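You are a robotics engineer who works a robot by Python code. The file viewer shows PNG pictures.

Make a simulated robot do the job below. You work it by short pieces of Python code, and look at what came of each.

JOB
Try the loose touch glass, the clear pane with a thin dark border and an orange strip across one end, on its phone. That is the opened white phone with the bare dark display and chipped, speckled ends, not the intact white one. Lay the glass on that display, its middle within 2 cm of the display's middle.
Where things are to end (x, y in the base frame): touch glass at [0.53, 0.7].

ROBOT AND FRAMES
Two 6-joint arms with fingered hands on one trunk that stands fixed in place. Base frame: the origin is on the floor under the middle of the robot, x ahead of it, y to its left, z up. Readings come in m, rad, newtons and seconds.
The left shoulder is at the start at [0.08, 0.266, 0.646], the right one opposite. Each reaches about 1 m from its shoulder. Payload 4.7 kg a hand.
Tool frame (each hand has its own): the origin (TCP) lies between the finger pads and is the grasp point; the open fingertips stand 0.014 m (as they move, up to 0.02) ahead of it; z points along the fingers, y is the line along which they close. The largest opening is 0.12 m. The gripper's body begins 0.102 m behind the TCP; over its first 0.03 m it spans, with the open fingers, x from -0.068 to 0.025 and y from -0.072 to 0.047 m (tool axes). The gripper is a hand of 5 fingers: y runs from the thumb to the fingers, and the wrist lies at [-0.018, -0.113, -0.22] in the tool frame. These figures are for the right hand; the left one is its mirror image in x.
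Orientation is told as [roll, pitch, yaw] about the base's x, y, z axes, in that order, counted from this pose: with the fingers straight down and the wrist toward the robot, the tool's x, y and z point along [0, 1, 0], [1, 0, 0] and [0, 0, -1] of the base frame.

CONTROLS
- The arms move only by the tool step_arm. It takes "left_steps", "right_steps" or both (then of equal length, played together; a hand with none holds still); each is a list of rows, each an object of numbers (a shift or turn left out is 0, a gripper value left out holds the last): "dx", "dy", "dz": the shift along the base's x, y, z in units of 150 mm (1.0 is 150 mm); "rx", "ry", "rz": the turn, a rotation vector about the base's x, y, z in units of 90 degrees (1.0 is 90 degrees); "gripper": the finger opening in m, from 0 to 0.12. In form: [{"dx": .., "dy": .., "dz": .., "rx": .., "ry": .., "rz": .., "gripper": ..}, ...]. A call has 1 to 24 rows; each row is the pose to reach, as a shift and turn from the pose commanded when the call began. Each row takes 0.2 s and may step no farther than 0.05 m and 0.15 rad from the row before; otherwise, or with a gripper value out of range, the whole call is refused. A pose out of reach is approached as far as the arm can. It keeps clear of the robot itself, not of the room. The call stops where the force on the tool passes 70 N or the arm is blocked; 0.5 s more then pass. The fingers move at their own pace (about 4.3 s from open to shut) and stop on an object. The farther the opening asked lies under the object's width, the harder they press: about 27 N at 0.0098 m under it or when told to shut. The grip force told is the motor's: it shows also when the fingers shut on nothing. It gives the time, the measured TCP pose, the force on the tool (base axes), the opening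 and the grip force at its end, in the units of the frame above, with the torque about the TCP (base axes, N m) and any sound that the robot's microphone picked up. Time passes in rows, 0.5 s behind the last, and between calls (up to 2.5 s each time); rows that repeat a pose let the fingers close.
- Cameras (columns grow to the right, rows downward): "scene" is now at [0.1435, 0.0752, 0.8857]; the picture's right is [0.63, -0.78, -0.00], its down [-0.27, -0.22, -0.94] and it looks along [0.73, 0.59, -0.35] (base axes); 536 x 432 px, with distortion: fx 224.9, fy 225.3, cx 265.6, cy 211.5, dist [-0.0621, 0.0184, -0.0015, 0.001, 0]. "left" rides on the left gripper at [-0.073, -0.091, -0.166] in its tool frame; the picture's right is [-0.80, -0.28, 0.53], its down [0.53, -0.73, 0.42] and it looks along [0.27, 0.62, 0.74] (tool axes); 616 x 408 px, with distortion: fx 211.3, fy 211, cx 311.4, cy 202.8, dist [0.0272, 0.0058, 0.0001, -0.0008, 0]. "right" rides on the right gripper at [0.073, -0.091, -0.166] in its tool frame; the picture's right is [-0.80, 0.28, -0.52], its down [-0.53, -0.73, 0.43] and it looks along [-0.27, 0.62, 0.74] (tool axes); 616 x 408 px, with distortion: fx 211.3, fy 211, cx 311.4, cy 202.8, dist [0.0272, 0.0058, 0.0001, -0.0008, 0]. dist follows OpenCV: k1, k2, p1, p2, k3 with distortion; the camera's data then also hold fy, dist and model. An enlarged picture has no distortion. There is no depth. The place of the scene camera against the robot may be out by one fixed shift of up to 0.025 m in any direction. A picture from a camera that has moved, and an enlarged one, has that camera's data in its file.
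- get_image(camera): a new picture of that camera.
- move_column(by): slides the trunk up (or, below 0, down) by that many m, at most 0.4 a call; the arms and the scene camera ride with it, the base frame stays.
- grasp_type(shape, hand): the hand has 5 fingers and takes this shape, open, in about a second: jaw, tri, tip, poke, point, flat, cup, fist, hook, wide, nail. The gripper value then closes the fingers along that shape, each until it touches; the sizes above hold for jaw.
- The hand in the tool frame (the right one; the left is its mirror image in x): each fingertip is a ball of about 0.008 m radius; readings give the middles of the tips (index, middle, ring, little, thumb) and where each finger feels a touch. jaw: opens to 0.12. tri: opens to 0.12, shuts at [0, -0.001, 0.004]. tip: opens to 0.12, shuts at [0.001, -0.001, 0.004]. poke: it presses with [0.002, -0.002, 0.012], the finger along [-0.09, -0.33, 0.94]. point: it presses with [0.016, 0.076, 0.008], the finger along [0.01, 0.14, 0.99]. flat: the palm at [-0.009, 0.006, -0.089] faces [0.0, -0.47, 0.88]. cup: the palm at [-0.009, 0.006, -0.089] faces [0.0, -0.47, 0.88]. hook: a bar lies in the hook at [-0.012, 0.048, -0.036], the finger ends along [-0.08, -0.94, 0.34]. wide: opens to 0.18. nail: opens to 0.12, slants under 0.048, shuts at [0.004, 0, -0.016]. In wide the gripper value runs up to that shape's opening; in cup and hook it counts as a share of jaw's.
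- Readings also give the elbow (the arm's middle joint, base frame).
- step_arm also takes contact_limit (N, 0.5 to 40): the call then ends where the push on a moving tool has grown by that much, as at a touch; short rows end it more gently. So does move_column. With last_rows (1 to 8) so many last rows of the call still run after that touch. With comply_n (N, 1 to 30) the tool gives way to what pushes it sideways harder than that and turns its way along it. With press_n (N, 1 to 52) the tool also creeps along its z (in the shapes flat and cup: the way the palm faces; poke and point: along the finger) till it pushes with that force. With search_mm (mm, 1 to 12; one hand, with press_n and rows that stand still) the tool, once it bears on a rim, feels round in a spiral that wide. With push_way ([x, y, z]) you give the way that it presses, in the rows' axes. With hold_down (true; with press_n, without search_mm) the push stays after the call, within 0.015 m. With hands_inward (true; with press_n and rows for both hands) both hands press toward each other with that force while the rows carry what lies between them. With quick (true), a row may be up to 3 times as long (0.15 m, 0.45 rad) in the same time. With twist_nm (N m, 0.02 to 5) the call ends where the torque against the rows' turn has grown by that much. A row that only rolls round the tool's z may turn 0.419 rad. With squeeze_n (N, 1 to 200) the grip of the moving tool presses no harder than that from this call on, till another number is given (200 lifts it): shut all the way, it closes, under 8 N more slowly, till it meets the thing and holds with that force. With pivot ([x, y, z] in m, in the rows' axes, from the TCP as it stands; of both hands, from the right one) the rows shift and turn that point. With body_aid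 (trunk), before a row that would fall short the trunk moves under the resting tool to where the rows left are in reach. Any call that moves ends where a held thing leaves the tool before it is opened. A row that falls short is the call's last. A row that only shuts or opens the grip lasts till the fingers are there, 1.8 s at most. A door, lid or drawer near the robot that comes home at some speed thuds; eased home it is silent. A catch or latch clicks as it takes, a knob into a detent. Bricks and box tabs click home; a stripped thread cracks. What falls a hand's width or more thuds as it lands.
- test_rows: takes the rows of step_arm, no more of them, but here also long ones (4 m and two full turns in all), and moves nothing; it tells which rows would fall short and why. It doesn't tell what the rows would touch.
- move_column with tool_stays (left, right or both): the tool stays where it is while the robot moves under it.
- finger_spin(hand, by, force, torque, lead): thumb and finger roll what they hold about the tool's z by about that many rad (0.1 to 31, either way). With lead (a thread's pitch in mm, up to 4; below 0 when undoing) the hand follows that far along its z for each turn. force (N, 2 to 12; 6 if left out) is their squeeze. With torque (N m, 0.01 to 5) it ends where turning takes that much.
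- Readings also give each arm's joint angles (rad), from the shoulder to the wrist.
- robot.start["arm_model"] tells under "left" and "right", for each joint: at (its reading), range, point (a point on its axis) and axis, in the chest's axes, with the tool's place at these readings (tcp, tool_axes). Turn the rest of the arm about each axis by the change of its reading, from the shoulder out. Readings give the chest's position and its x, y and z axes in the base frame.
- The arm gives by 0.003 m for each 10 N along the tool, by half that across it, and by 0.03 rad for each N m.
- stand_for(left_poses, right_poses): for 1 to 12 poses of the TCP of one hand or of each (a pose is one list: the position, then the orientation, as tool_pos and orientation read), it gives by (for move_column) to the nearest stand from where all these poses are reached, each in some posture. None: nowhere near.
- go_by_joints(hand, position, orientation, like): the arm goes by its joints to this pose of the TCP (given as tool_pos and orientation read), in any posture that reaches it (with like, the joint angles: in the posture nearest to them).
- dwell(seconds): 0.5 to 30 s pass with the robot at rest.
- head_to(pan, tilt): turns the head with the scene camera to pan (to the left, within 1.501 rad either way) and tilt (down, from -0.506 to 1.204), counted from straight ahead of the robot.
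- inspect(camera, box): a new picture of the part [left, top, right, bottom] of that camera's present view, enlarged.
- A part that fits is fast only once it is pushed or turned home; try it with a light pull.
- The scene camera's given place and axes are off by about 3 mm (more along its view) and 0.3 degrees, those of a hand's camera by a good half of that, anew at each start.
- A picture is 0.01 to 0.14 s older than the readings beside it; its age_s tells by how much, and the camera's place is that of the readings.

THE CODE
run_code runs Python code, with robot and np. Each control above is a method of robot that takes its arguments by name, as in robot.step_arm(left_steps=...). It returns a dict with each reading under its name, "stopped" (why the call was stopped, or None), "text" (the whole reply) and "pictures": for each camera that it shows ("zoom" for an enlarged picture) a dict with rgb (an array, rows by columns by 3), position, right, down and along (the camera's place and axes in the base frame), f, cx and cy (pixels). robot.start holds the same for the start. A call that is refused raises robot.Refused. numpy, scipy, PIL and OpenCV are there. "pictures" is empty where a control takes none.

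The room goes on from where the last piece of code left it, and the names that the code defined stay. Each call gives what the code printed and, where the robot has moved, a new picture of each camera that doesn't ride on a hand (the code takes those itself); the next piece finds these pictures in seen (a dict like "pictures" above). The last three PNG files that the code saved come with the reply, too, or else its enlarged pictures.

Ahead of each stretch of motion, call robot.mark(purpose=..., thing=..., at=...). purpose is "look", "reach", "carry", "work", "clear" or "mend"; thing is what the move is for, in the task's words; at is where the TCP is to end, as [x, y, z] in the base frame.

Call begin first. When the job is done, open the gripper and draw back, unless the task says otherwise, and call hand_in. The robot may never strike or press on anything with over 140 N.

Request:
begin()

```text
The code runs in /workdir/runs/start0.
t: 0.0
left_tool_pos: [0.3971, 0.4513, 0.8892]
left_orientation: [-0.002, 0.003, -0.002]
left_wrist_force: [0.6, 0.4, -0.9]
left_ft_torque: [0.0, -0.01, 0.02]
left_width: 0.1196
left_gripper_force: 0.0
left_shape: jaw
left_fingertips: [[-0.0072, 0.0677, 0.0043], [0.0126, 0.0678, 0.0054], [0.0325, 0.0688, 0.0008], [0.0515, 0.0674, -0.0213], [-0.0003, -0.0687, 0.0026]]
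left_joint angles: [0.494, 2.51, 0.0, 1.719, 2.429, -1.286, 0.239]
left_elbow: [-0.0103, 0.5239, 0.978]
right_tool_pos: [0.6803, 0.0891, 0.9244]
right_orientation: [-0.002, 0.002, 0.001]
right_wrist_force: [0.0, -0.1, 0.8]
right_ft_torque: [0.02, 0.0, 0.0]
right_width: 0.1198
right_gripper_force: 0.1
right_shape: jaw
right_fingertips: [[0.0068, 0.0683, 0.0039], [-0.0127, 0.0682, 0.0052], [-0.0327, 0.0689, -0.0001], [-0.0511, 0.0668, -0.022], [-0.0007, -0.069, 0.0031]]
right_joint angles: [2.182, 0.063, 0.0, 0.543, 0.239, -1.988, 0.527]
right_elbow: [0.4102, -0.0799, 0.9]
trunk travel left (down, up): [-0.12, 0.82]
chest position: [0.002, 0.0013, 0.6436]
chest axes: [[1.0, 0.0004, -0.003], [-0.0004, 1.0, -0.0023], [0.003, 0.0023, 1.0]]
head pan, tilt: [0.677, 0.354]
at 0 s; pictures: scene
```

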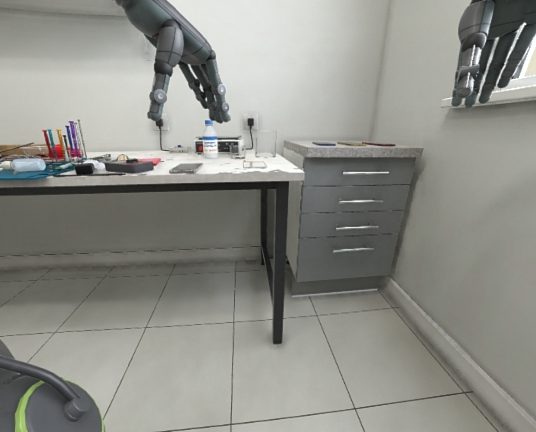

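```python
from PIL import Image
import cv2
print({k:(v if k not in('pictures',) else list(v)) for k,v in robot.start.items()})
def save(p,name,s=1):
    im=Image.fromarray(np.asarray(p['rgb']).astype(np.uint8))
    if s!=1: im=im.resize((int(im.width*s),int(im.height*s)),Image.LANCZOS)
    im.save(name)
r=robot.inspect(camera='scene',box=[0,100,320,200]); z0=r['pictures']['zoom']; save(z0,'a.png')
print({k:v for k,v in z0.items() if k!='rgb'}, z0['rgb'].shape)
r=robot.get_image(camera='left'); l0=r['pictures']['left']; save(l0,'b.png',2)
print({k:v for k,v in l0.items() if k!='rgb'})
r=robot.get_image(camera='right'); r0=r['pictures']['right']; save(r0,'c.png',2)
```

```text
{'stopped': None, 'text': 't: 0.0\nleft_tool_pos: [0.3971, 0.4513, 0.8892]\nleft_orientation: [-0.002, 0.003, -0.002]\nleft_wrist_force: [0.6, 0.4, -0.9]\nleft_ft_torque: [0.0, -0.01, 0.02]\nleft_width: 0.1196\nleft_gripper_force: 0.0\nleft_shape: jaw\nleft_fingertips: [[-0.0072, 0.0677, 0.0043], [0.0126, 0.0678, 0.0054], [0.0325, 0.0688, 0.0008], [0.0515, 0.0674, -0.0213], [-0.0003, -0.0687, 0.0026]]\nleft_joint angles: [0.494, 2.51, 0.0, 1.719, 2.429, -1.286, 0.239]\nleft_elbow: [-0.0103, 0.5239, 0.978]\nright_tool_pos: [0.6803, 0.0891, 0.9244]\nright_orientation: [-0.002, 0.002, 0.001]\nright_wrist_force: [0.0, -0.1, 0.8]\nright_ft_torque: [0.02, 0.0, 0.0]\nright_width: 0.1198\nright_gripper_force: 0.1\nright_shape: jaw\nright_fingertips: [[0.0068, 0.0683, 0.0039], [-0.0127, 0.0682, 0.0052], [-0.0327, 0.0689, -0.0001], [-0.0511, 0.0668, -0.022], [-0.0007, -0.069, 0.0031]]\nright_joint angles: [2.182, 0.063, 0.0, 0.543, 0.239, -1.988, 0.527]\nright_elbow: [0.4102, -0.0799, 0.9]\ntrunk travel left (down, up): [-0.12, 0.82]\nchest position: [0.002, 0.0013, 0.6436]\nchest axes: [[1.0, 0.0004, -0.003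], [-0.0004, 1.0, -0.0023], [0.003, 0.0023, 1.0]]\nhead pan, tilt: [0.677, 0.354]', 't': 0.0, 'left_tool_pos': [0.3971, 0.4513, 0.8892], 'left_orientation': [-0.002, 0.003, -0.002], 'left_wrist_force': [0.6, 0.4, -0.9], 'left_ft_torque': [0.0, -0.01, 0.02], 'left_width': 0.1196, 'left_gripper_force': 0.0, 'left_shape': 'jaw', 'left_fingertips': [[-0.0072, 0.0677, 0.0043], [0.0126, 0.0678, 0.0054], [0.0325, 0.0688, 0.0008], [0.0515, 0.0674, -0.0213], [-0.0003, -0.0687, 0.0026]], 'left_joint angles': [0.494, 2.51, 0.0, 1.719, 2.429, -1.286, 0.239], 'left_elbow': [-0.0103, 0.5239, 0.978], 'right_tool_pos': [0.6803, 0.0891, 0.9244], 'right_orientation': [-0.002, 0.002, 0.001], 'right_wrist_force': [0.0, -0.1, 0.8], 'right_ft_torque': [0.02, 0.0, 0.0], 'right_width': 0.1198, 'right_gripper_force': 0.1, 'right_shape': 'jaw', 'right_fingertips': [[0.0068, 0.0683, 0.0039], [-0.0127, 0.0682, 0.0052], [-0.0327, 0.0689, -0.0001], [-0.0511, 0.0668, -0.022], [-0.0007, -0.069, 0.0031]], 'right_joint angles': [2.182, 0.063, 0.0, 0.543, 0.239, -1.988, 0.527], 'right_elbow': [0.4102, -0.0799, 0.9], 'trunk travel left (down, up)': [-0.12, 0.82], 'chest position': [0.002, 0.0013, 0.6436], 'chest axes': [[1.0, 0.0004, -0.003], [-0.0004, 1.0, -0.0023], [0.003, 0.0023, 1.0]], 'head pan, tilt': [0.677, 0.354], 'pictures': ['scene', 'right', 'left'], 'arm_model': {'left': {'at': [0.49445, 2.50926, 0.0, 1.72002, 2.4288, -1.28666, 0.23981], 'range': [[-1.15192, 2.96706], [-0.40143, 2.56563], [0.0, 0.0], [0.03491, 2.51327], [-2.86234, 2.86234], [-2.00713, 2.00713], [-3.00197, 3.00197]], 'point': [[0.068, 0.1898, 0.001], [0.0786, 0.2645, 0.0037], [0.0421, 0.3427, 0.0984], [-0.0147, 0.5205, 0.334], [0.0755, 0.5154, 0.3955], [0.2776, 0.4643, 0.4711], [0.3109, 0.4643, 0.4273]], 'axis': [[0.0009, -0.9546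, -0.2978], [0.8788, -0.1413, 0.4558], [0.0, 0.0, 0.0], [0.3826, 0.7794, -0.4961], [-0.9114, 0.2304, -0.3409], [-0.1905, -0.9706, -0.1469], [-0.6056, -0.0016, 0.7957]], 'slides': [False, False, False, False, False, False, False], 'tcp': [0.3921, 0.4469, 0.2512], 'tool_axes': [[0.0016, 1.0, 0.0032], [1.0, -0.0016, 0.0048], [0.0048, 0.0032, -1.0]]}, 'right': {'at': [2.18114, 0.06283, 0.0, 0.54367, 0.23928, -1.98863, 0.52639], 'range': [[-1.15192, 2.96706], [-0.40143, 2.56563], [0.0, 0.0], [0.03491, 2.51327], [-2.86234, 2.86234], [-2.00713, 2.00713], [-3.00197, 3.00197]], 'point': [[0.068, -0.1928, 0.0001], [0.0862, -0.258, 0.0335], [0.1881, -0.2083, 0.0932], [0.4071, -0.0846, 0.2579], [0.4763, -0.0371, 0.3278], [0.5612, 0.064, 0.5059], [0.5945, 0.0642, 0.4621]], 'axis': [[-0.0009, -0.956, 0.2933], [0.5755, -0.2403, -0.7817], [0.0, 0.0, 0.0], [0.1913, -0.8898, 0.4144], [0.3828, 0.4564, 0.8032], [0.4, -0.8656, 0.3011], [0.6057, 0.0031, -0.7957]], 'slides': [False, False, False, False, False, False, False], 'tcp': [0.6757, 0.0827, 0.2862], 'tool_axes': [[-0.0004, 1.0, 0.0036], [1.0, 0.0004, 0.0049], [0.0049, 0.0036, -1.0]]}}}
{'position': array([0.1435, 0.0752, 0.8857]), 'right': array([ 6.272e-01, -7.789e-01, -1.000e-04]), 'down': array([-0.2725, -0.2194, -0.9368]), 'along': array([ 0.7296,  0.5876, -0.3498]), 'f': 358.2, 'cx': 448.0, 'cy': 319.1, 'age_s': 0.107} (434, 536, 3)
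{'position': array([0.3055, 0.3804, 1.0561]), 'right': array([-0.2806, -0.804 , -0.5242]), 'down': array([-0.7323,  0.5324, -0.4245]), 'along': array([ 0.6205,  0.2648, -0.7383]), 'f': 211.3, 'cx': 311.4, 'cy': 202.8, 'fy': 211.0, 'dist': array([ 0.0272,  0.0058,  0.0001, -0.0008,  0.    ]), 'model': 'radial', 'age_s': 0.094}
at 0 s; pictures: a.png, b.png, c.png
```

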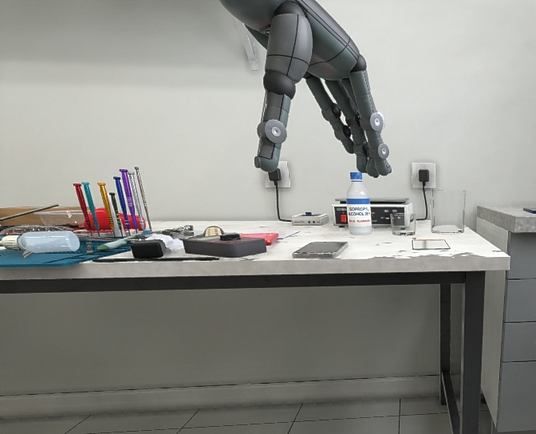

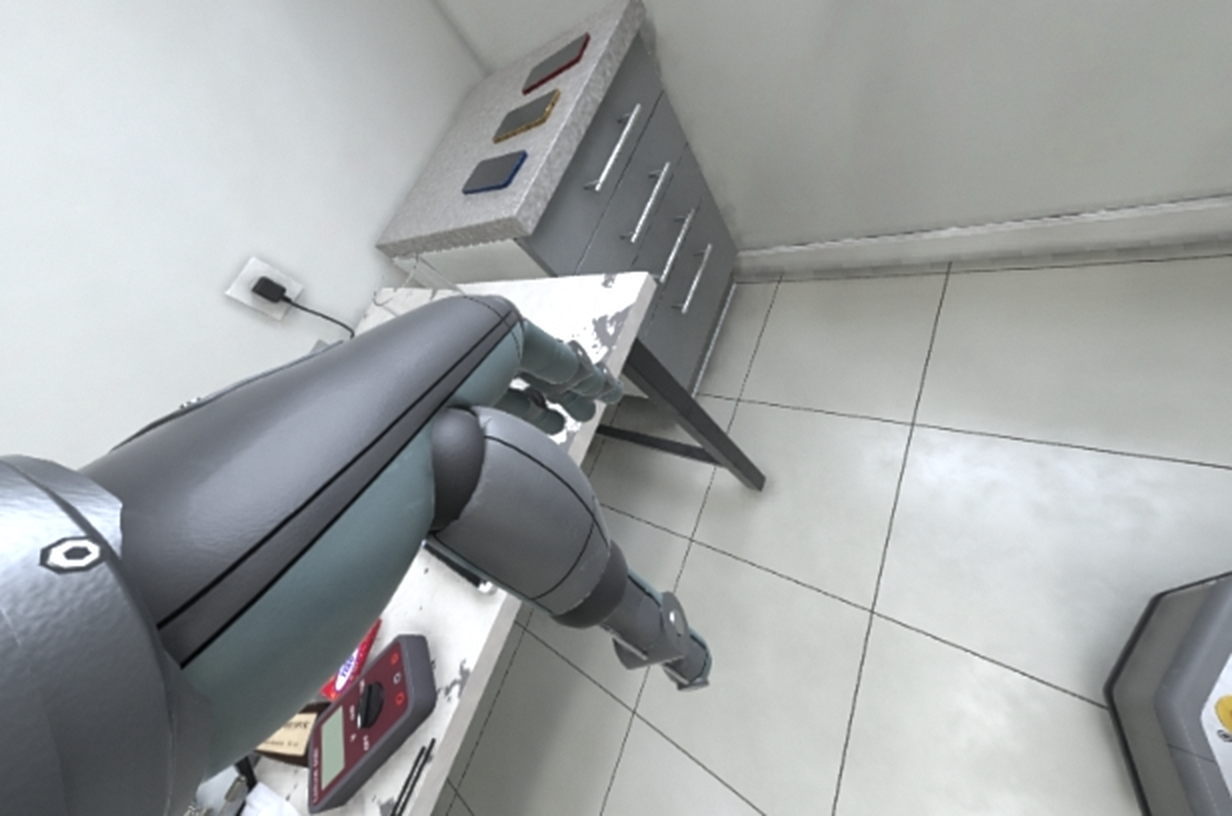

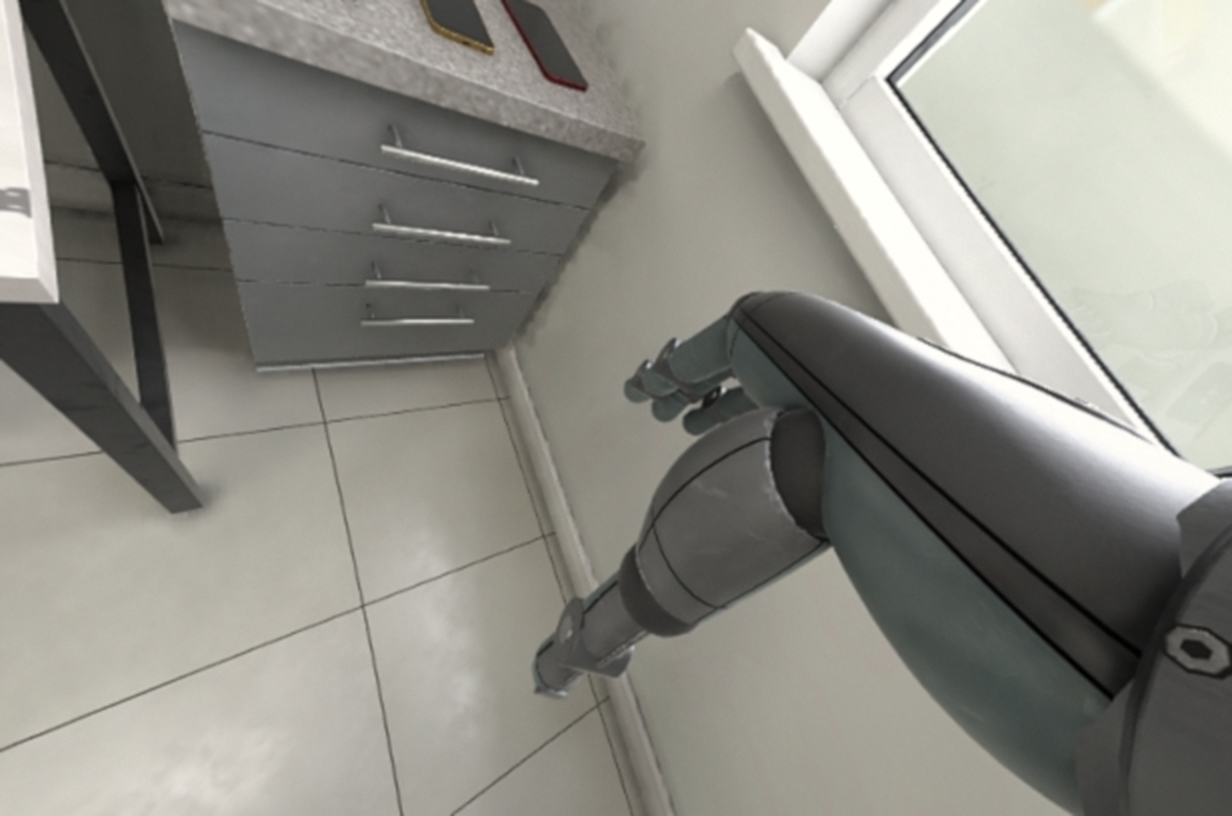

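```python
r=robot.inspect(camera='scene',box=[215,125,305,195]); z1=r['pictures']['zoom']; save(z1,'a.png',2)
print({k:v for k,v in z1.items() if k!='rgb'}, z1['rgb'].shape)
r=robot.inspect(camera='scene',box=[140,125,230,195]); z2=r['pictures']['zoom']; save(z2,'b.png',2)
print({k:v for k,v in z2.items() if k!='rgb'}, z2['rgb'].shape)
r=robot.inspect(camera='scene',box=[0,110,140,200]); z3=r['pictures']['zoom']; save(z3,'c.png',2)
def ray(p,u,v):
    f=p['f']; fy=p.get('fy',f)
    if p.get('dist') is not None:
        K=np.array([[f,0,p['cx']],[0,fy,p['cy']],[0,0,1.]])
        x,y=cv2.undistortPoints(np.array([[[u,v]]],float),K,np.array(p['dist'],float))[0,0]
    else: x,y=(u-p['cx'])/f,(v-p['cy'])/fy
    d=np.array(p['along'])+x*np.array(p['right'])+y*np.array(p['down'])
    return np.array(p['position']),d/np.linalg.norm(d)
def onz(p,u,v,z):
    o,d=ray(p,u,v); return o+d*(z-o[2])/d[2]
def proj(p,X):
    X=np.atleast_2d(X)-np.array(p['position'])
    c=np.stack([X@p['right'],X@p['down'],X@p['along']],1)
    f=p['f']; fy=p.get('fy',f)
    K=np.array([[f,0,p['cx']],[0,fy,p['cy']],[0,0,1.]])
    return cv2.projectPoints(c,np.zeros(3),np.zeros(3),K,np.array(p.get('dist',np.zeros(5)),float))[0][:,0]
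def tri(rs):
    A=np.zeros((3,3));b=np.zeros(3)
    for o,d in rs:
        M=np.eye(3)-np.outer(d,d);A+=M;b+=M@o
    X=np.linalg.solve(A,b)
    return X,[np.linalg.norm(np.cross(X-o,d)) for o,d in rs]
s0=robot.start['pictures']['scene']
print(tri([ray(s0,304,173.5),ray(l0,647/2,272/2),ray(r0,38/2,279/2)]))
```

```text
{'position': array([0.1435, 0.0752, 0.8857]), 'right': array([ 6.272e-01, -7.789e-01, -1.000e-04]), 'down': array([-0.2725, -0.2194, -0.9368]), 'along': array([ 0.7296,  0.5876, -0.3498]), 'f': 1325.9, 'cx': 301.8, 'cy': 522.6, 'age_s': 0.107} (434, 536, 3)
{'position': array([0.1435, 0.0752, 0.8857]), 'right': array([ 6.272e-01, -7.789e-01, -1.000e-04]), 'down': array([-0.2725, -0.2194, -0.9368]), 'along': array([ 0.7296,  0.5876, -0.3498]), 'f': 1290.3, 'cx': 740.4, 'cy': 518.1, 'age_s': 0.107} (434, 536, 3)
(array([0.71025972, 0.39878055, 0.75681328]), [np.float64(0.008810537054304145), np.float64(0.008664868387247213), np.float64(0.0003786081545529799)])
at 0 s; pictures: a.png, b.png, c.png
```

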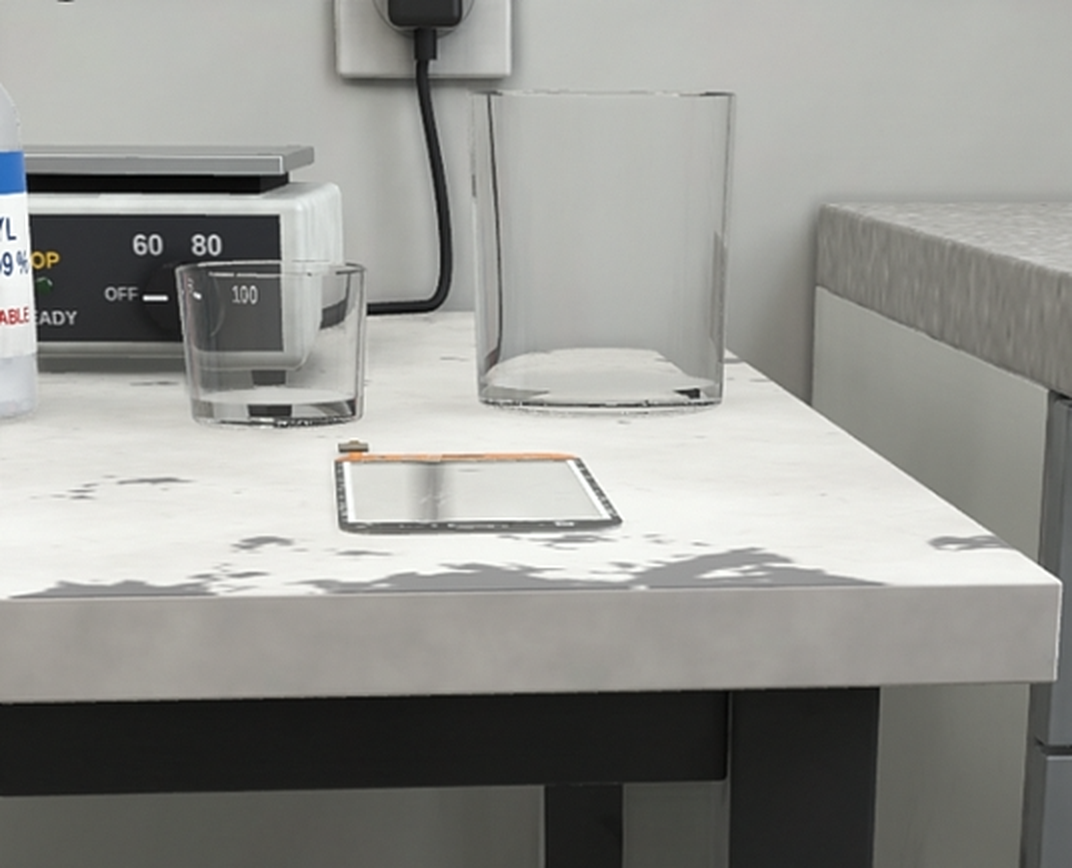

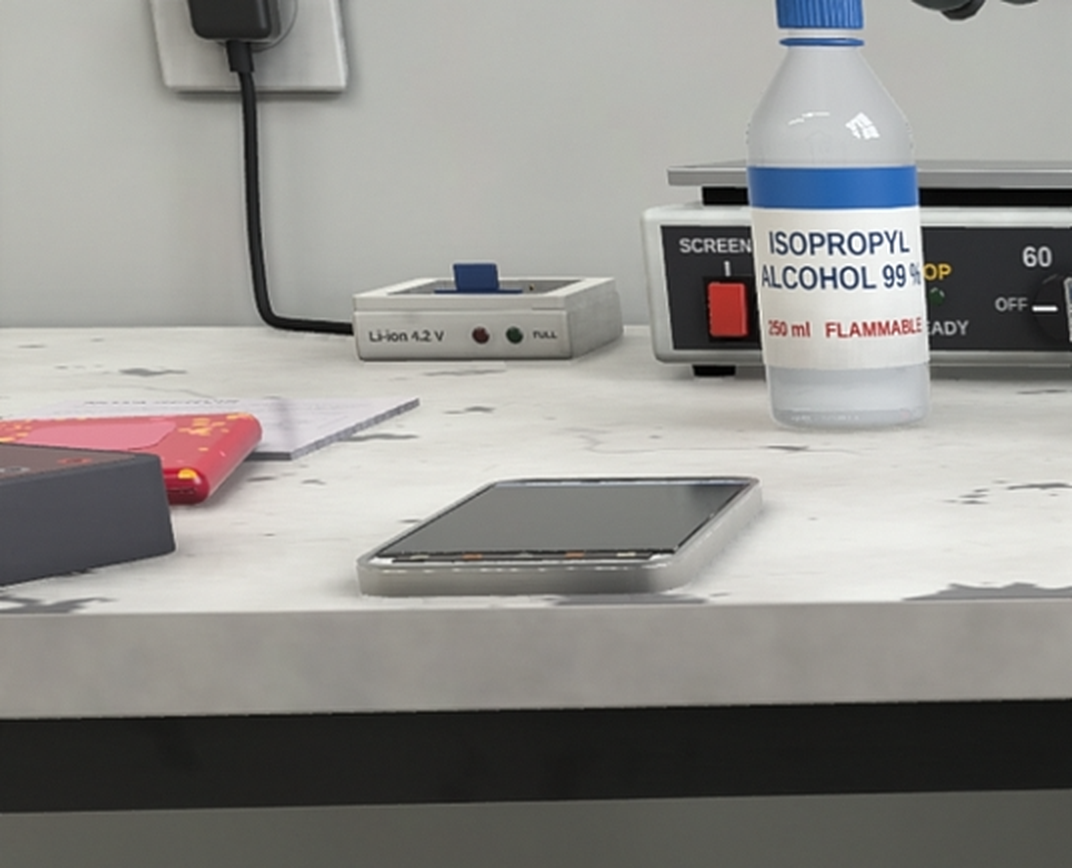

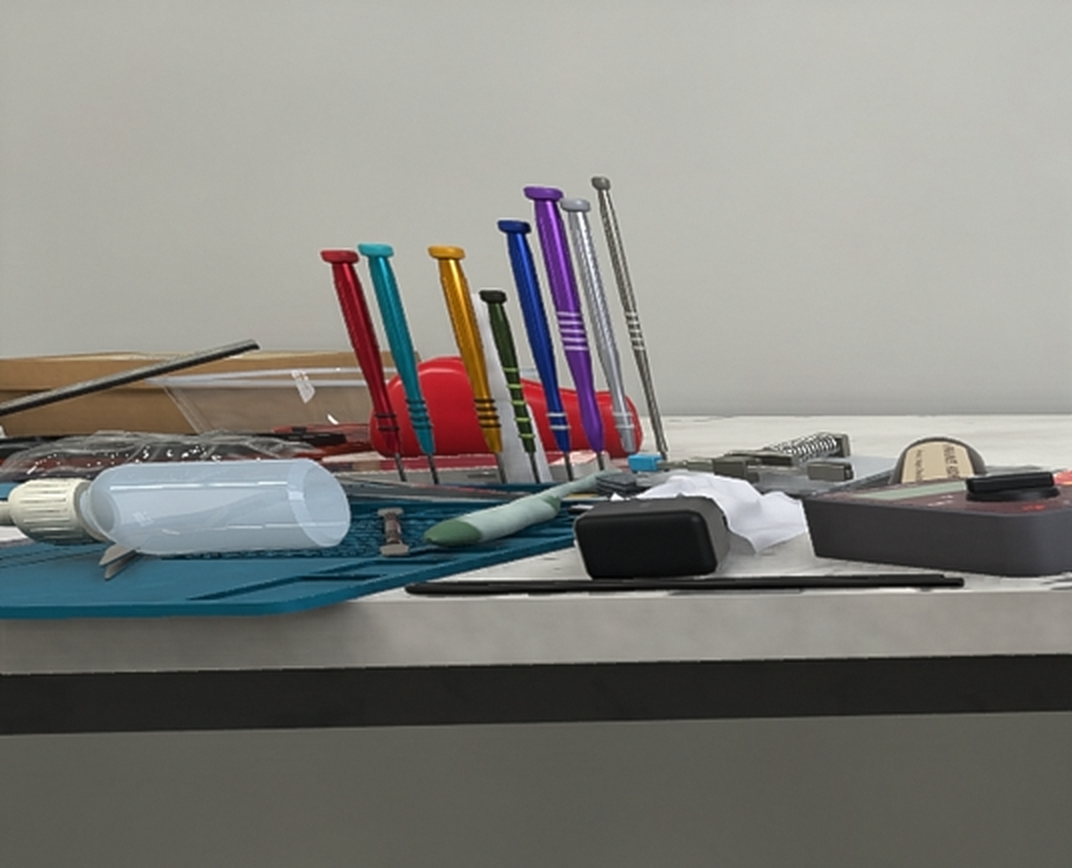

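```python
r=robot.inspect(camera='left',box=[270,110,360,180]); zl=r['pictures']['zoom']; save(zl,'a.png',2)
r=robot.inspect(camera='right',box=[0,100,90,170]); zr=r['pictures']['zoom']; save(zr,'b.png',2)
r=robot.inspect(camera='left',box=[150,230,330,400]); zl2=r['pictures']['zoom']; save(zl2,'c.png',2)
print(tri([ray(l0,647/2,272/2),ray(r0,38/2,279/2)]))
for z in (0.74,0.75,0.76):
    print(z)
    print(' corner',onz(z1,1061/2,580/2,z))
    for uv in [(340,528),(622,523),(580,458),(336,460)]: print(' glass',onz(z1,uv[0]/2,uv[1]/2,z).round(3))
    for uv in [(356,566),(685,564),(762,478),(495,479)]: print(' phone',onz(z2,uv[0]/2,uv[1]/2,z+.009).round(3))
```

```text
(array([0.71328229, 0.40530667, 0.74684538]), [np.float64(0.0002523468168358049), np.float64(0.0002523468168359362)])
0.74
 corner [0.83916916 0.46148326 0.74      ]
 glass [0.772 0.692 0.74 ]
 glass [0.838 0.626 0.74 ]
 glass [0.946 0.733 0.74 ]
 glass [0.883 0.803 0.74 ]
 phone [0.53  0.813 0.749]
 phone [0.593 0.74  0.749]
 phone [0.714 0.867 0.749]
 phone [0.652 0.94  0.749]
0.75
 corner [0.79142248 0.43497102 0.75      ]
 glass [0.729 0.65  0.75 ]
 glass [0.79  0.589 0.75 ]
 glass [0.891 0.688 0.75 ]
 glass [0.833 0.753 0.75 ]
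 phone [0.501 0.759 0.759]
 phone [0.56  0.692 0.759]
 phone [0.672 0.809 0.759]
 phone [0.615 0.876 0.759]
0.76
 corner [0.7436758  0.40845879 0.76      ]
 glass [0.685 0.608 0.76 ]
 glass [0.742 0.551 0.76 ]
 glass [0.836 0.643 0.76 ]
 glass [0.782 0.703 0.76 ]
 phone [0.473 0.705 0.769]
 phone [0.527 0.643 0.769]
 phone [0.63  0.751 0.769]
 phone [0.578 0.813 0.769]
at 0 s; pictures: a.png, b.png, c.png
```

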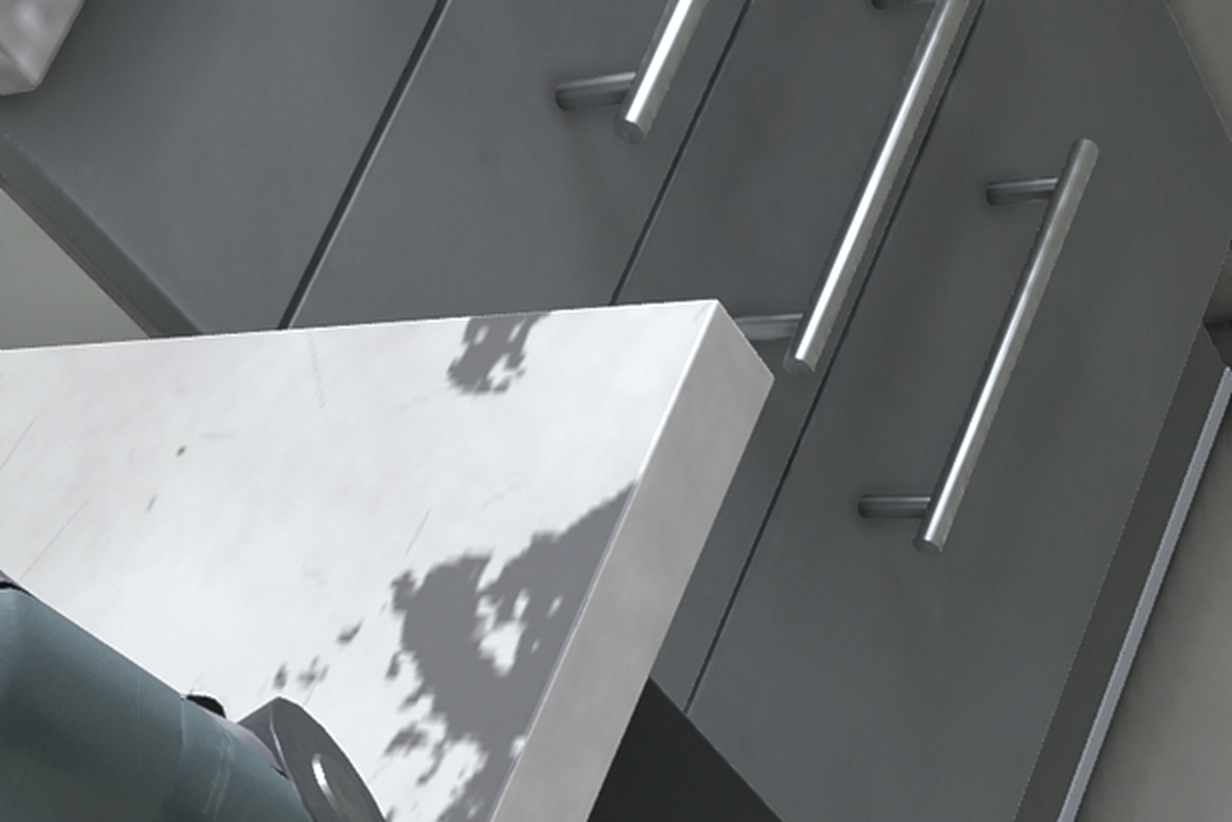

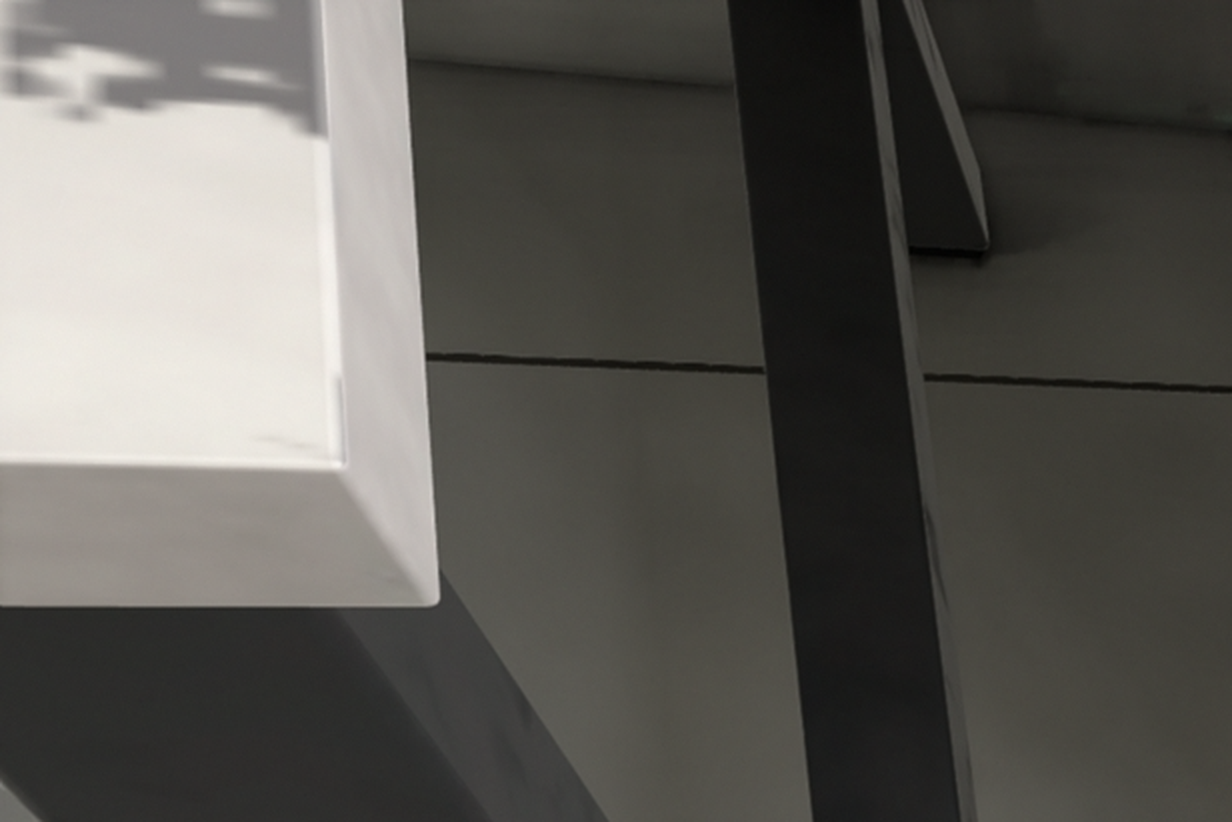

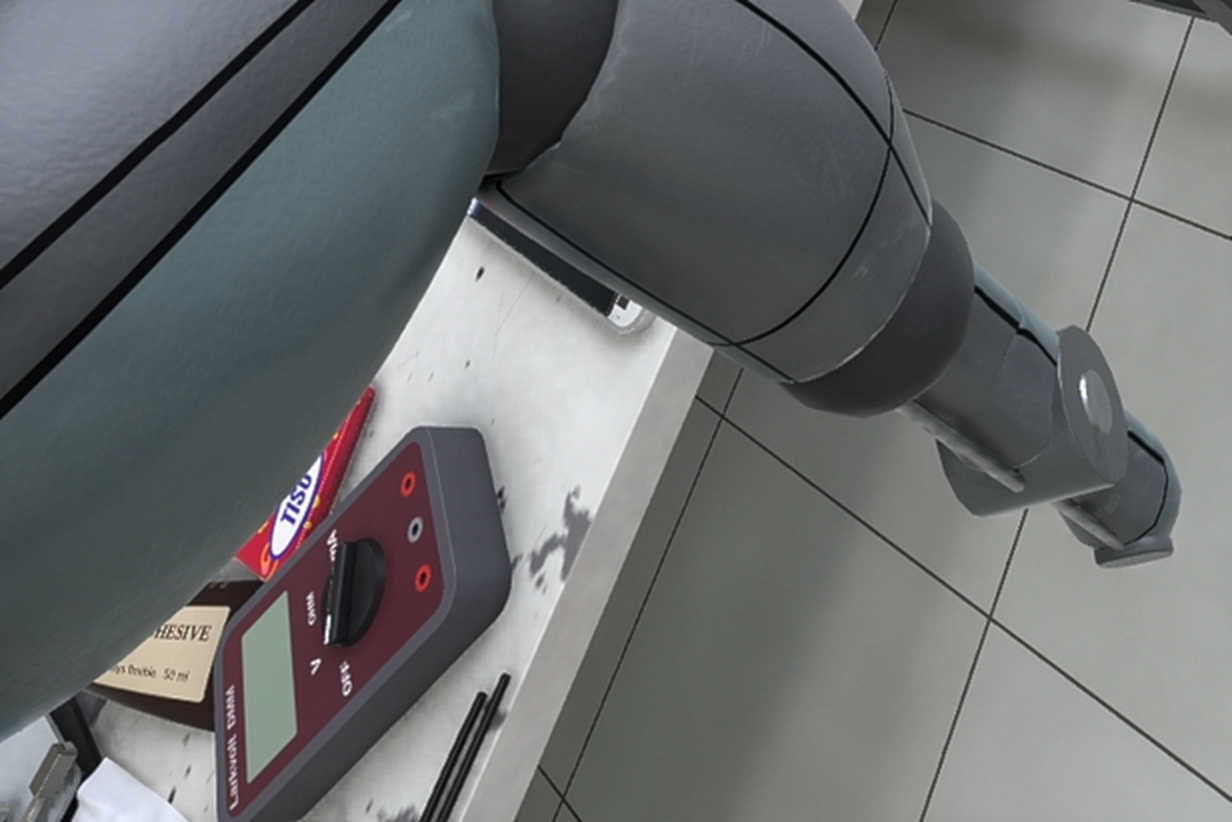

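```python
r=robot.inspect(camera='scene',box=[140,70,240,135]); z4=r['pictures']['zoom']; save(z4,'a.png',2)
r=robot.inspect(camera='scene',box=[235,150,275,178]); z5=r['pictures']['zoom']; save(z5,'b.png',2)
print({k:v for k,v in z5.items() if k!='rgb'})
r=robot.inspect(camera='scene',box=[440,55,520,115]); z6=r['pictures']['zoom']; save(z6,'c.png',2)
C,e=tri([ray(zl,717/2,299/2),ray(zr,344/2,466/2)]);print(C,e)
C2,e=tri([ray(zl,774/2,377/2),ray(zr,440/2,605/2)]);print(C2,e)
```

```text
{'position': array([0.1435, 0.0752, 0.8857]), 'right': array([ 6.272e-01, -7.789e-01, -1.000e-04]), 'down': array([-0.2725, -0.2194, -0.9368]), 'along': array([ 0.7296,  0.5876, -0.3498]), 'f': 2996.7, 'cx': 410.3, 'cy': 850.8, 'age_s': 0.107}
[0.71374961 0.40494328 0.74746286] [np.float64(0.0005997525347815364), np.float64(0.0005997525347815273)]
[0.71381796 0.40488343 0.72326474] [np.float64(0.0004784641742291566), np.float64(0.00047846417422927115)]
at 0 s; pictures: a.png, b.png, c.png
```

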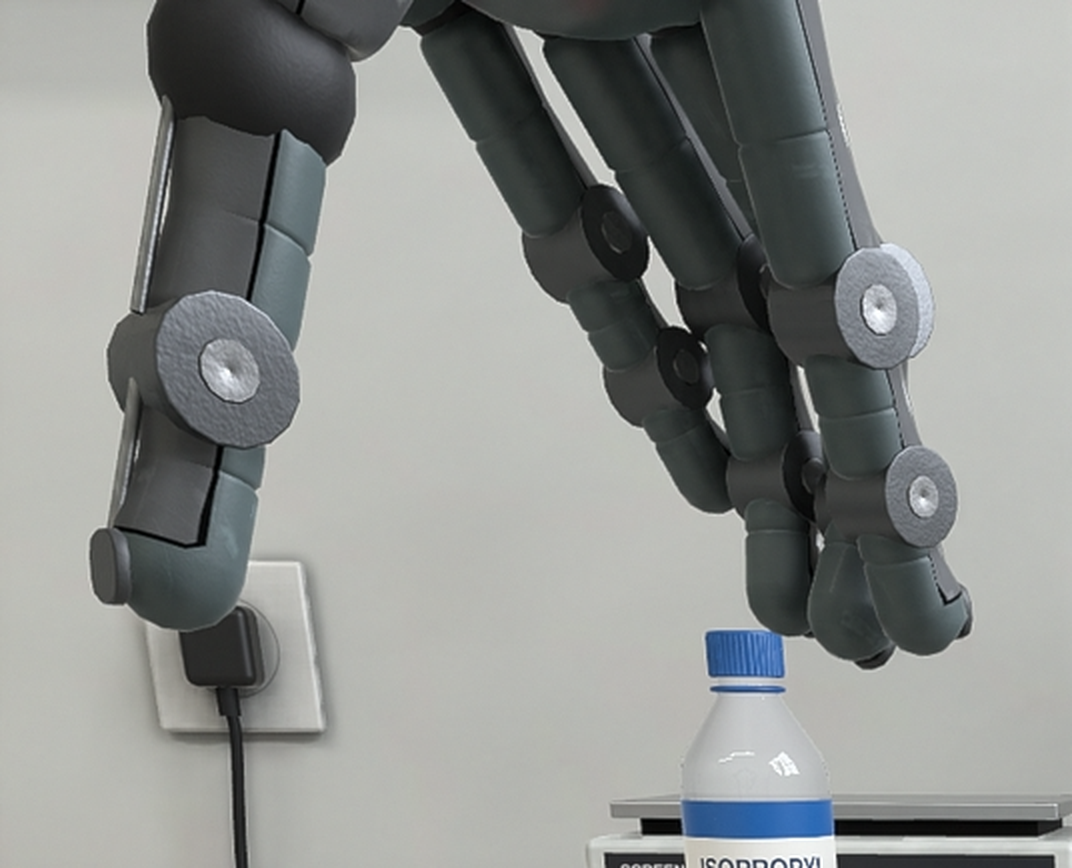

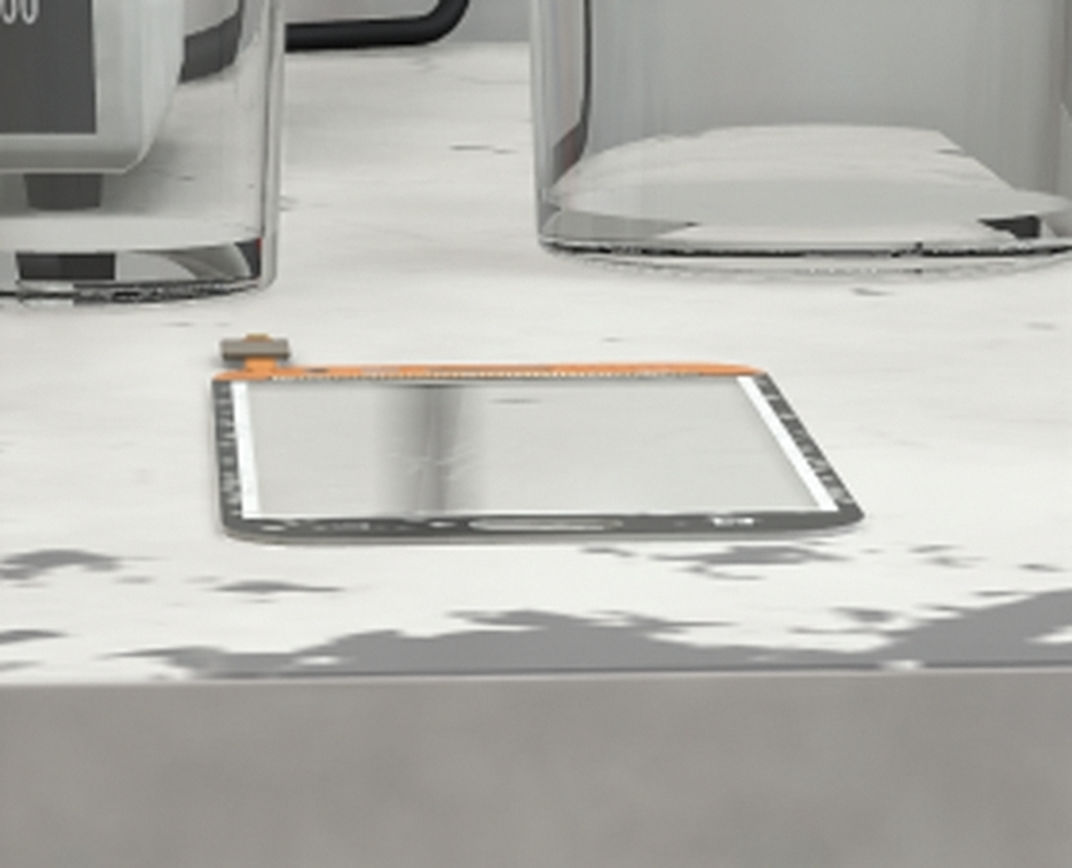

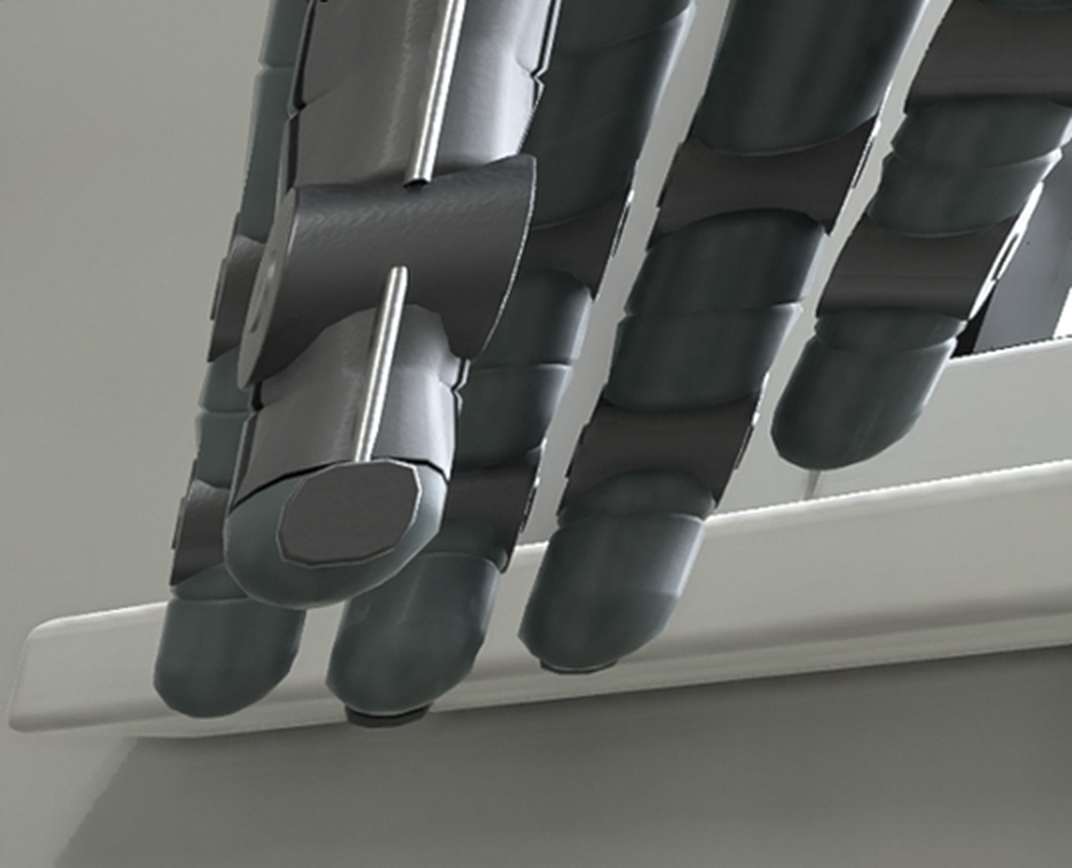

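```python
from scipy.spatial.transform import Rotation as Rot
from scipy.optimize import least_squares
R0=np.array([[0,1,0],[1,0,0],[0,0,-1.]]).T
def Rtool(o): return Rot.from_euler('xyz',o).as_matrix()@R0
def tips(r,h='left'): return np.array(r[h+'_tool_pos'])+np.array(r[h+'_fingertips'])@Rtool(r[h+'_orientation']).T
st=robot.start
TL=tips(st);TR=tips(st,'right')
obs=[(z1,1061/2,580/2,C),(z1,1058/2,680/2,C2),(z4,182/2,570/2,TL[4]),(z4,915/2,610/2,TL[0]),(z6,225/2,660/2,TR[0]),(z6,405/2,655/2,TR[1]),(z6,598/2,612/2,TR[2]),(z6,845/2,415/2,TR[3])]
def res(s):
    out=[]
    for p,u,v,X in obs:
        o,d=ray(p,u,v); out+=list(np.cross(X-o-s,d))
    return np.array(out)
sol=least_squares(res,np.zeros(3)); S=sol.x; print('shift',S, np.linalg.norm(res(S).reshape(-1,3),axis=1).round(4))
def fix(p,s=None):
    q=dict(p); q['position']=np.array(p['position'])+(S if s is None else s); return q
for z in (0.7475,0.75):
    print(z,' corner',onz(fix(z1),1061/2,580/2,z), 'edge',onz(fix(z2),0,613/2,z))
    for uv in [(222,538),(870,526),(765,363),(212,368)]: print(' glass',onz(fix(z5),uv[0]/2,uv[1]/2,z+.001).round(3))
    for uv in [(350,568),(685,564),(765,476),(495,479)]: print(' phone',onz(fix(z2),uv[0]/2,uv[1]/2,z+.009).round(3))
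print('wall',onz(fix(s0),385,292,0),onz(fix(s0),530,420,0))
print('edge from left cam',onz(zl2,676/2,326/2,.7475),onz(zl2,446/2,820/2,.7475))
am=st['arm_model']['left']
def fk(q,chestz):
    pts=np.array(am['point']);ax=np.array(am['axis']);R=np.eye(3);t=np.zeros(3);P=[]
    for i in range(7):
        P.append(R@pts[i]+t)
        if np.linalg.norm(ax[i])<.5: continue
        Ri=Rot.from_rotvec(ax[i]/np.linalg.norm(ax[i])*(q[i]-am['at'][i])).as_matrix()
        t=R@(pts[i]-Ri@pts[i])+t; R=R@Ri
    A=np.array(st['chest axes']).T;c=np.array([0.002,0.0013,chestz])
    return A@(R@np.array(am['tcp'])+t)+c, A@R@np.array(am['tool_axes']).T, np.array(P)@A.T+c
def ik(p,o,cz,q0):
    idx=[0,1,3,4,5,6];rg=np.array(am['range'])[idx]
    def f(x):
        q=np.zeros(7);q[idx]=x;a,R,_=fk(q,cz)
        return np.r_[a-p,0.2*Rot.from_matrix(R@Rtool(o).T).as_rotvec()]
    s=least_squares(f,np.clip(np.array(q0)[idx],rg[:,0]+1e-3,rg[:,1]-1e-3),bounds=(rg[:,0],rg[:,1]));q=np.zeros(7);q[idx]=s.x
    return q,np.linalg.norm(s.fun)
poses=[[0.71,0.60,0.76,0,0,-0.78],[0.62,0.51,0.75,0,0,-0.78],[0.50,0.67,0.765,0,0,-0.78]]
print(robot.stand_for(left_poses=poses)['text'])
q=am['at']
for up in np.arange(0,0.56,0.05):
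    q,e=ik(np.array(st['left_tool_pos']),[0,0,0],.6436+up,q); print(round(up,2),'stay',q.round(2),round(e,4))
    for P in poses:
        q2,e=ik(np.array(P[:3]),P[3:],.6436+up,q); print('    ',q2.round(2),round(e,4),fk(q2,.6436+up)[2][3].round(2))
```

```text
shift [ 0.00651879  0.01698811 -0.01815746] [0.002  0.0019 0.0007 0.0024 0.0013 0.0011 0.002  0.0018]
0.7475  corner [0.72318208 0.4104477  0.7475    ] edge [0.40366808 0.74746458 0.7475    ]
 glass [0.66  0.594 0.748]
 glass [0.715 0.54  0.748]
 glass [0.815 0.637 0.748]
 glass [0.762 0.695 0.748]
 phone [0.461 0.69  0.757]
 phone [0.515 0.633 0.757]
 phone [0.616 0.738 0.757]
 phone [0.563 0.794 0.757]
0.75  corner [0.71124541 0.40381964 0.75      ] edge [0.39838559 0.73381782 0.75      ]
 glass [0.65  0.584 0.751]
 glass [0.703 0.53  0.751]
 glass [0.801 0.626 0.751]
 glass [0.749 0.682 0.751]
 phone [0.454 0.677 0.759]
 phone [0.507 0.62  0.759]
 phone [0.606 0.723 0.759]
 phone [0.554 0.778 0.759]
wall [ 1.36450338e+00  1.97520017e-01 -1.11022302e-16] [ 1.00018634 -0.30718961  0.        ]
edge from left cam [0.45439701 0.66397789 0.7475    ] [0.33869123 0.78845446 0.7475    ]
by: 0.3
0.0 stay [ 0.49  2.5   0.    1.72  2.42 -1.28  0.24] 0.0
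     [-0.33  2.57  0.    1.39  2.86 -0.66 -0.97] 0.124 [0.18 0.51 0.98]
     [-0.14  2.48  0.    1.58  2.86 -0.77 -0.92] 0.07 [0.13 0.53 0.98]
     [ 1.03  1.53  0.    1.1   1.77 -2.01 -0.68] 0.0105 [0.23 0.66 0.73]
0.05 stay [ 0.59  2.35  0.    1.88  2.25 -1.29  0.41] 0.0
     [ 1.53  1.03  0.    0.47  0.99 -1.94 -1.03] 0.0 [0.41 0.53 0.82]
     [ 1.11  1.16  0.    1.35  1.54 -1.96 -0.38] 0.0 [0.35 0.6  0.71]
     [ 0.87  1.55  0.    1.15  1.85 -1.93 -0.72] 0.0 [0.21 0.67 0.76]
0.1 stay [ 0.75  2.11  0.    2.03  2.03 -1.44  0.62] 0.0
     [ 1.33  1.05  0.    0.68  1.14 -1.92 -0.93] 0.0 [0.4  0.55 0.81]
     [ 0.97  1.18  0.    1.43  1.57 -1.86 -0.38] 0.0 [0.33 0.62 0.73]
     [ 0.62  1.62  0.    1.25  1.99 -1.73 -0.76] 0.0 [0.17 0.68 0.81]
0.15 stay [ 0.82  1.92  0.    2.14  1.9  -1.59  0.76] 0.0127
     [ 1.18  1.05  0.    0.8   1.23 -1.86 -0.89] 0.0 [0.39 0.57 0.81]
     [ 0.84  1.18  0.    1.5   1.58 -1.77 -0.4 ] 0.0 [0.31 0.63 0.75]
     [ 0.39  1.68  0.    1.32  2.1  -1.55 -0.83] 0.0 [0.14 0.69 0.86]
0.2 stay [ 0.71  1.92  0.    2.24  1.83 -1.52  0.82] 0.0256
     [ 1.06  1.04  0.    0.88  1.28 -1.8  -0.88] 0.0 [0.38 0.58 0.82]
     [ 0.73  1.17  0.    1.54  1.57 -1.68 -0.42] 0.0 [0.29 0.63 0.77]
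     [ 0.22  1.7   0.    1.37  2.16 -1.4  -0.9 ] 0.0 [0.12 0.69 0.91]
0.25 stay [ 0.58  1.92  0.    2.33  1.74 -1.44  0.89] 0.0342
     [ 0.96  1.03  0.    0.92  1.31 -1.73 -0.89] 0.0 [0.37 0.58 0.84]
     [ 0.64  1.15  0.    1.57  1.54 -1.61 -0.45] 0.0 [0.28 0.63 0.79]
     [ 0.13  1.67  0.    1.41  2.16 -1.31 -0.94] 0.0 [0.12 0.69 0.94]
0.3 stay [ 0.43  1.92  0.    2.42  1.61 -1.34  0.98] 0.0383
     [ 0.88  1.01  0.    0.95  1.32 -1.66 -0.92] 0.0 [0.36 0.58 0.86]
     [ 0.56  1.11  0.    1.59  1.5  -1.54 -0.49] 0.0 [0.26 0.63 0.82]
     [ 0.08  1.6   0.    1.43  2.11 -1.25 -0.96] 0.0 [0.11 0.69 0.96]
0.35 stay [ 0.25  1.92  0.    2.5   1.43 -1.23  1.07] 0.0377
     [ 0.81  0.97  0.    0.94  1.32 -1.6  -0.96] 0.0 [0.35 0.58 0.88]
     [ 0.49  1.06  0.    1.58  1.46 -1.49 -0.54] 0.0 [0.25 0.62 0.84]
     [ 0.06  1.51  0.    1.44  2.03 -1.23 -0.98] 0.0 [0.11 0.69 0.97]
0.4 stay [ 0.03  1.93  0.    2.51  1.25 -1.08  1.13] 0.0328
     [ 0.76  0.94  0.    0.92  1.31 -1.54 -1.01] 0.0 [0.34 0.57 0.91]
     [ 0.43  1.    0.    1.56  1.41 -1.45 -0.6 ] 0.0 [0.24 0.61 0.86]
     [ 0.05  1.42  0.    1.42  1.95 -1.22 -1.  ] 0.0 [0.11 0.69 0.98]
0.45 stay [-0.2   1.94  0.    2.51  1.01 -0.91  1.23] 0.0233
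     [ 0.72  0.9   0.    0.86  1.3  -1.47 -1.08] 0.0 [0.34 0.57 0.94]
     [ 0.39  0.94  0.    1.52  1.35 -1.4  -0.67] 0.0 [0.24 0.6  0.88]
     [ 0.05  1.32  0.    1.39  1.86 -1.21 -1.04] 0.0 [0.11 0.68 0.99]
0.5 stay [-0.45  1.96  0.    2.51  0.66 -0.75  1.45] 0.0065
     [ 0.71  0.85  0.    0.78  1.28 -1.41 -1.17] 0.0 [0.34 0.55 0.97]
     [-1.15  2.57  0.    1.77  1.44  0.65  0.26] 0.1207 [0.31 0.55 1.33]
     [-1.15  2.38  0.    1.62  0.86  0.51  0.65] 0.0666 [0.25 0.6  1.32]
0.55 stay [-0.29  1.47  0.    2.51  0.76 -1.08  1.01] 0.0
     [ 0.71  0.81  0.    0.64  1.27 -1.34 -1.28] 0.0 [0.35 0.54 1.01]
     [ 0.33  0.81  0.    1.39  1.27 -1.31 -0.83] 0.0 [0.23 0.57 0.93]
     [ 0.07  1.14  0.    1.27  1.72 -1.21 -1.16] 0.0 [0.12 0.65 1.02]
at 0 s; pictures: scene
```

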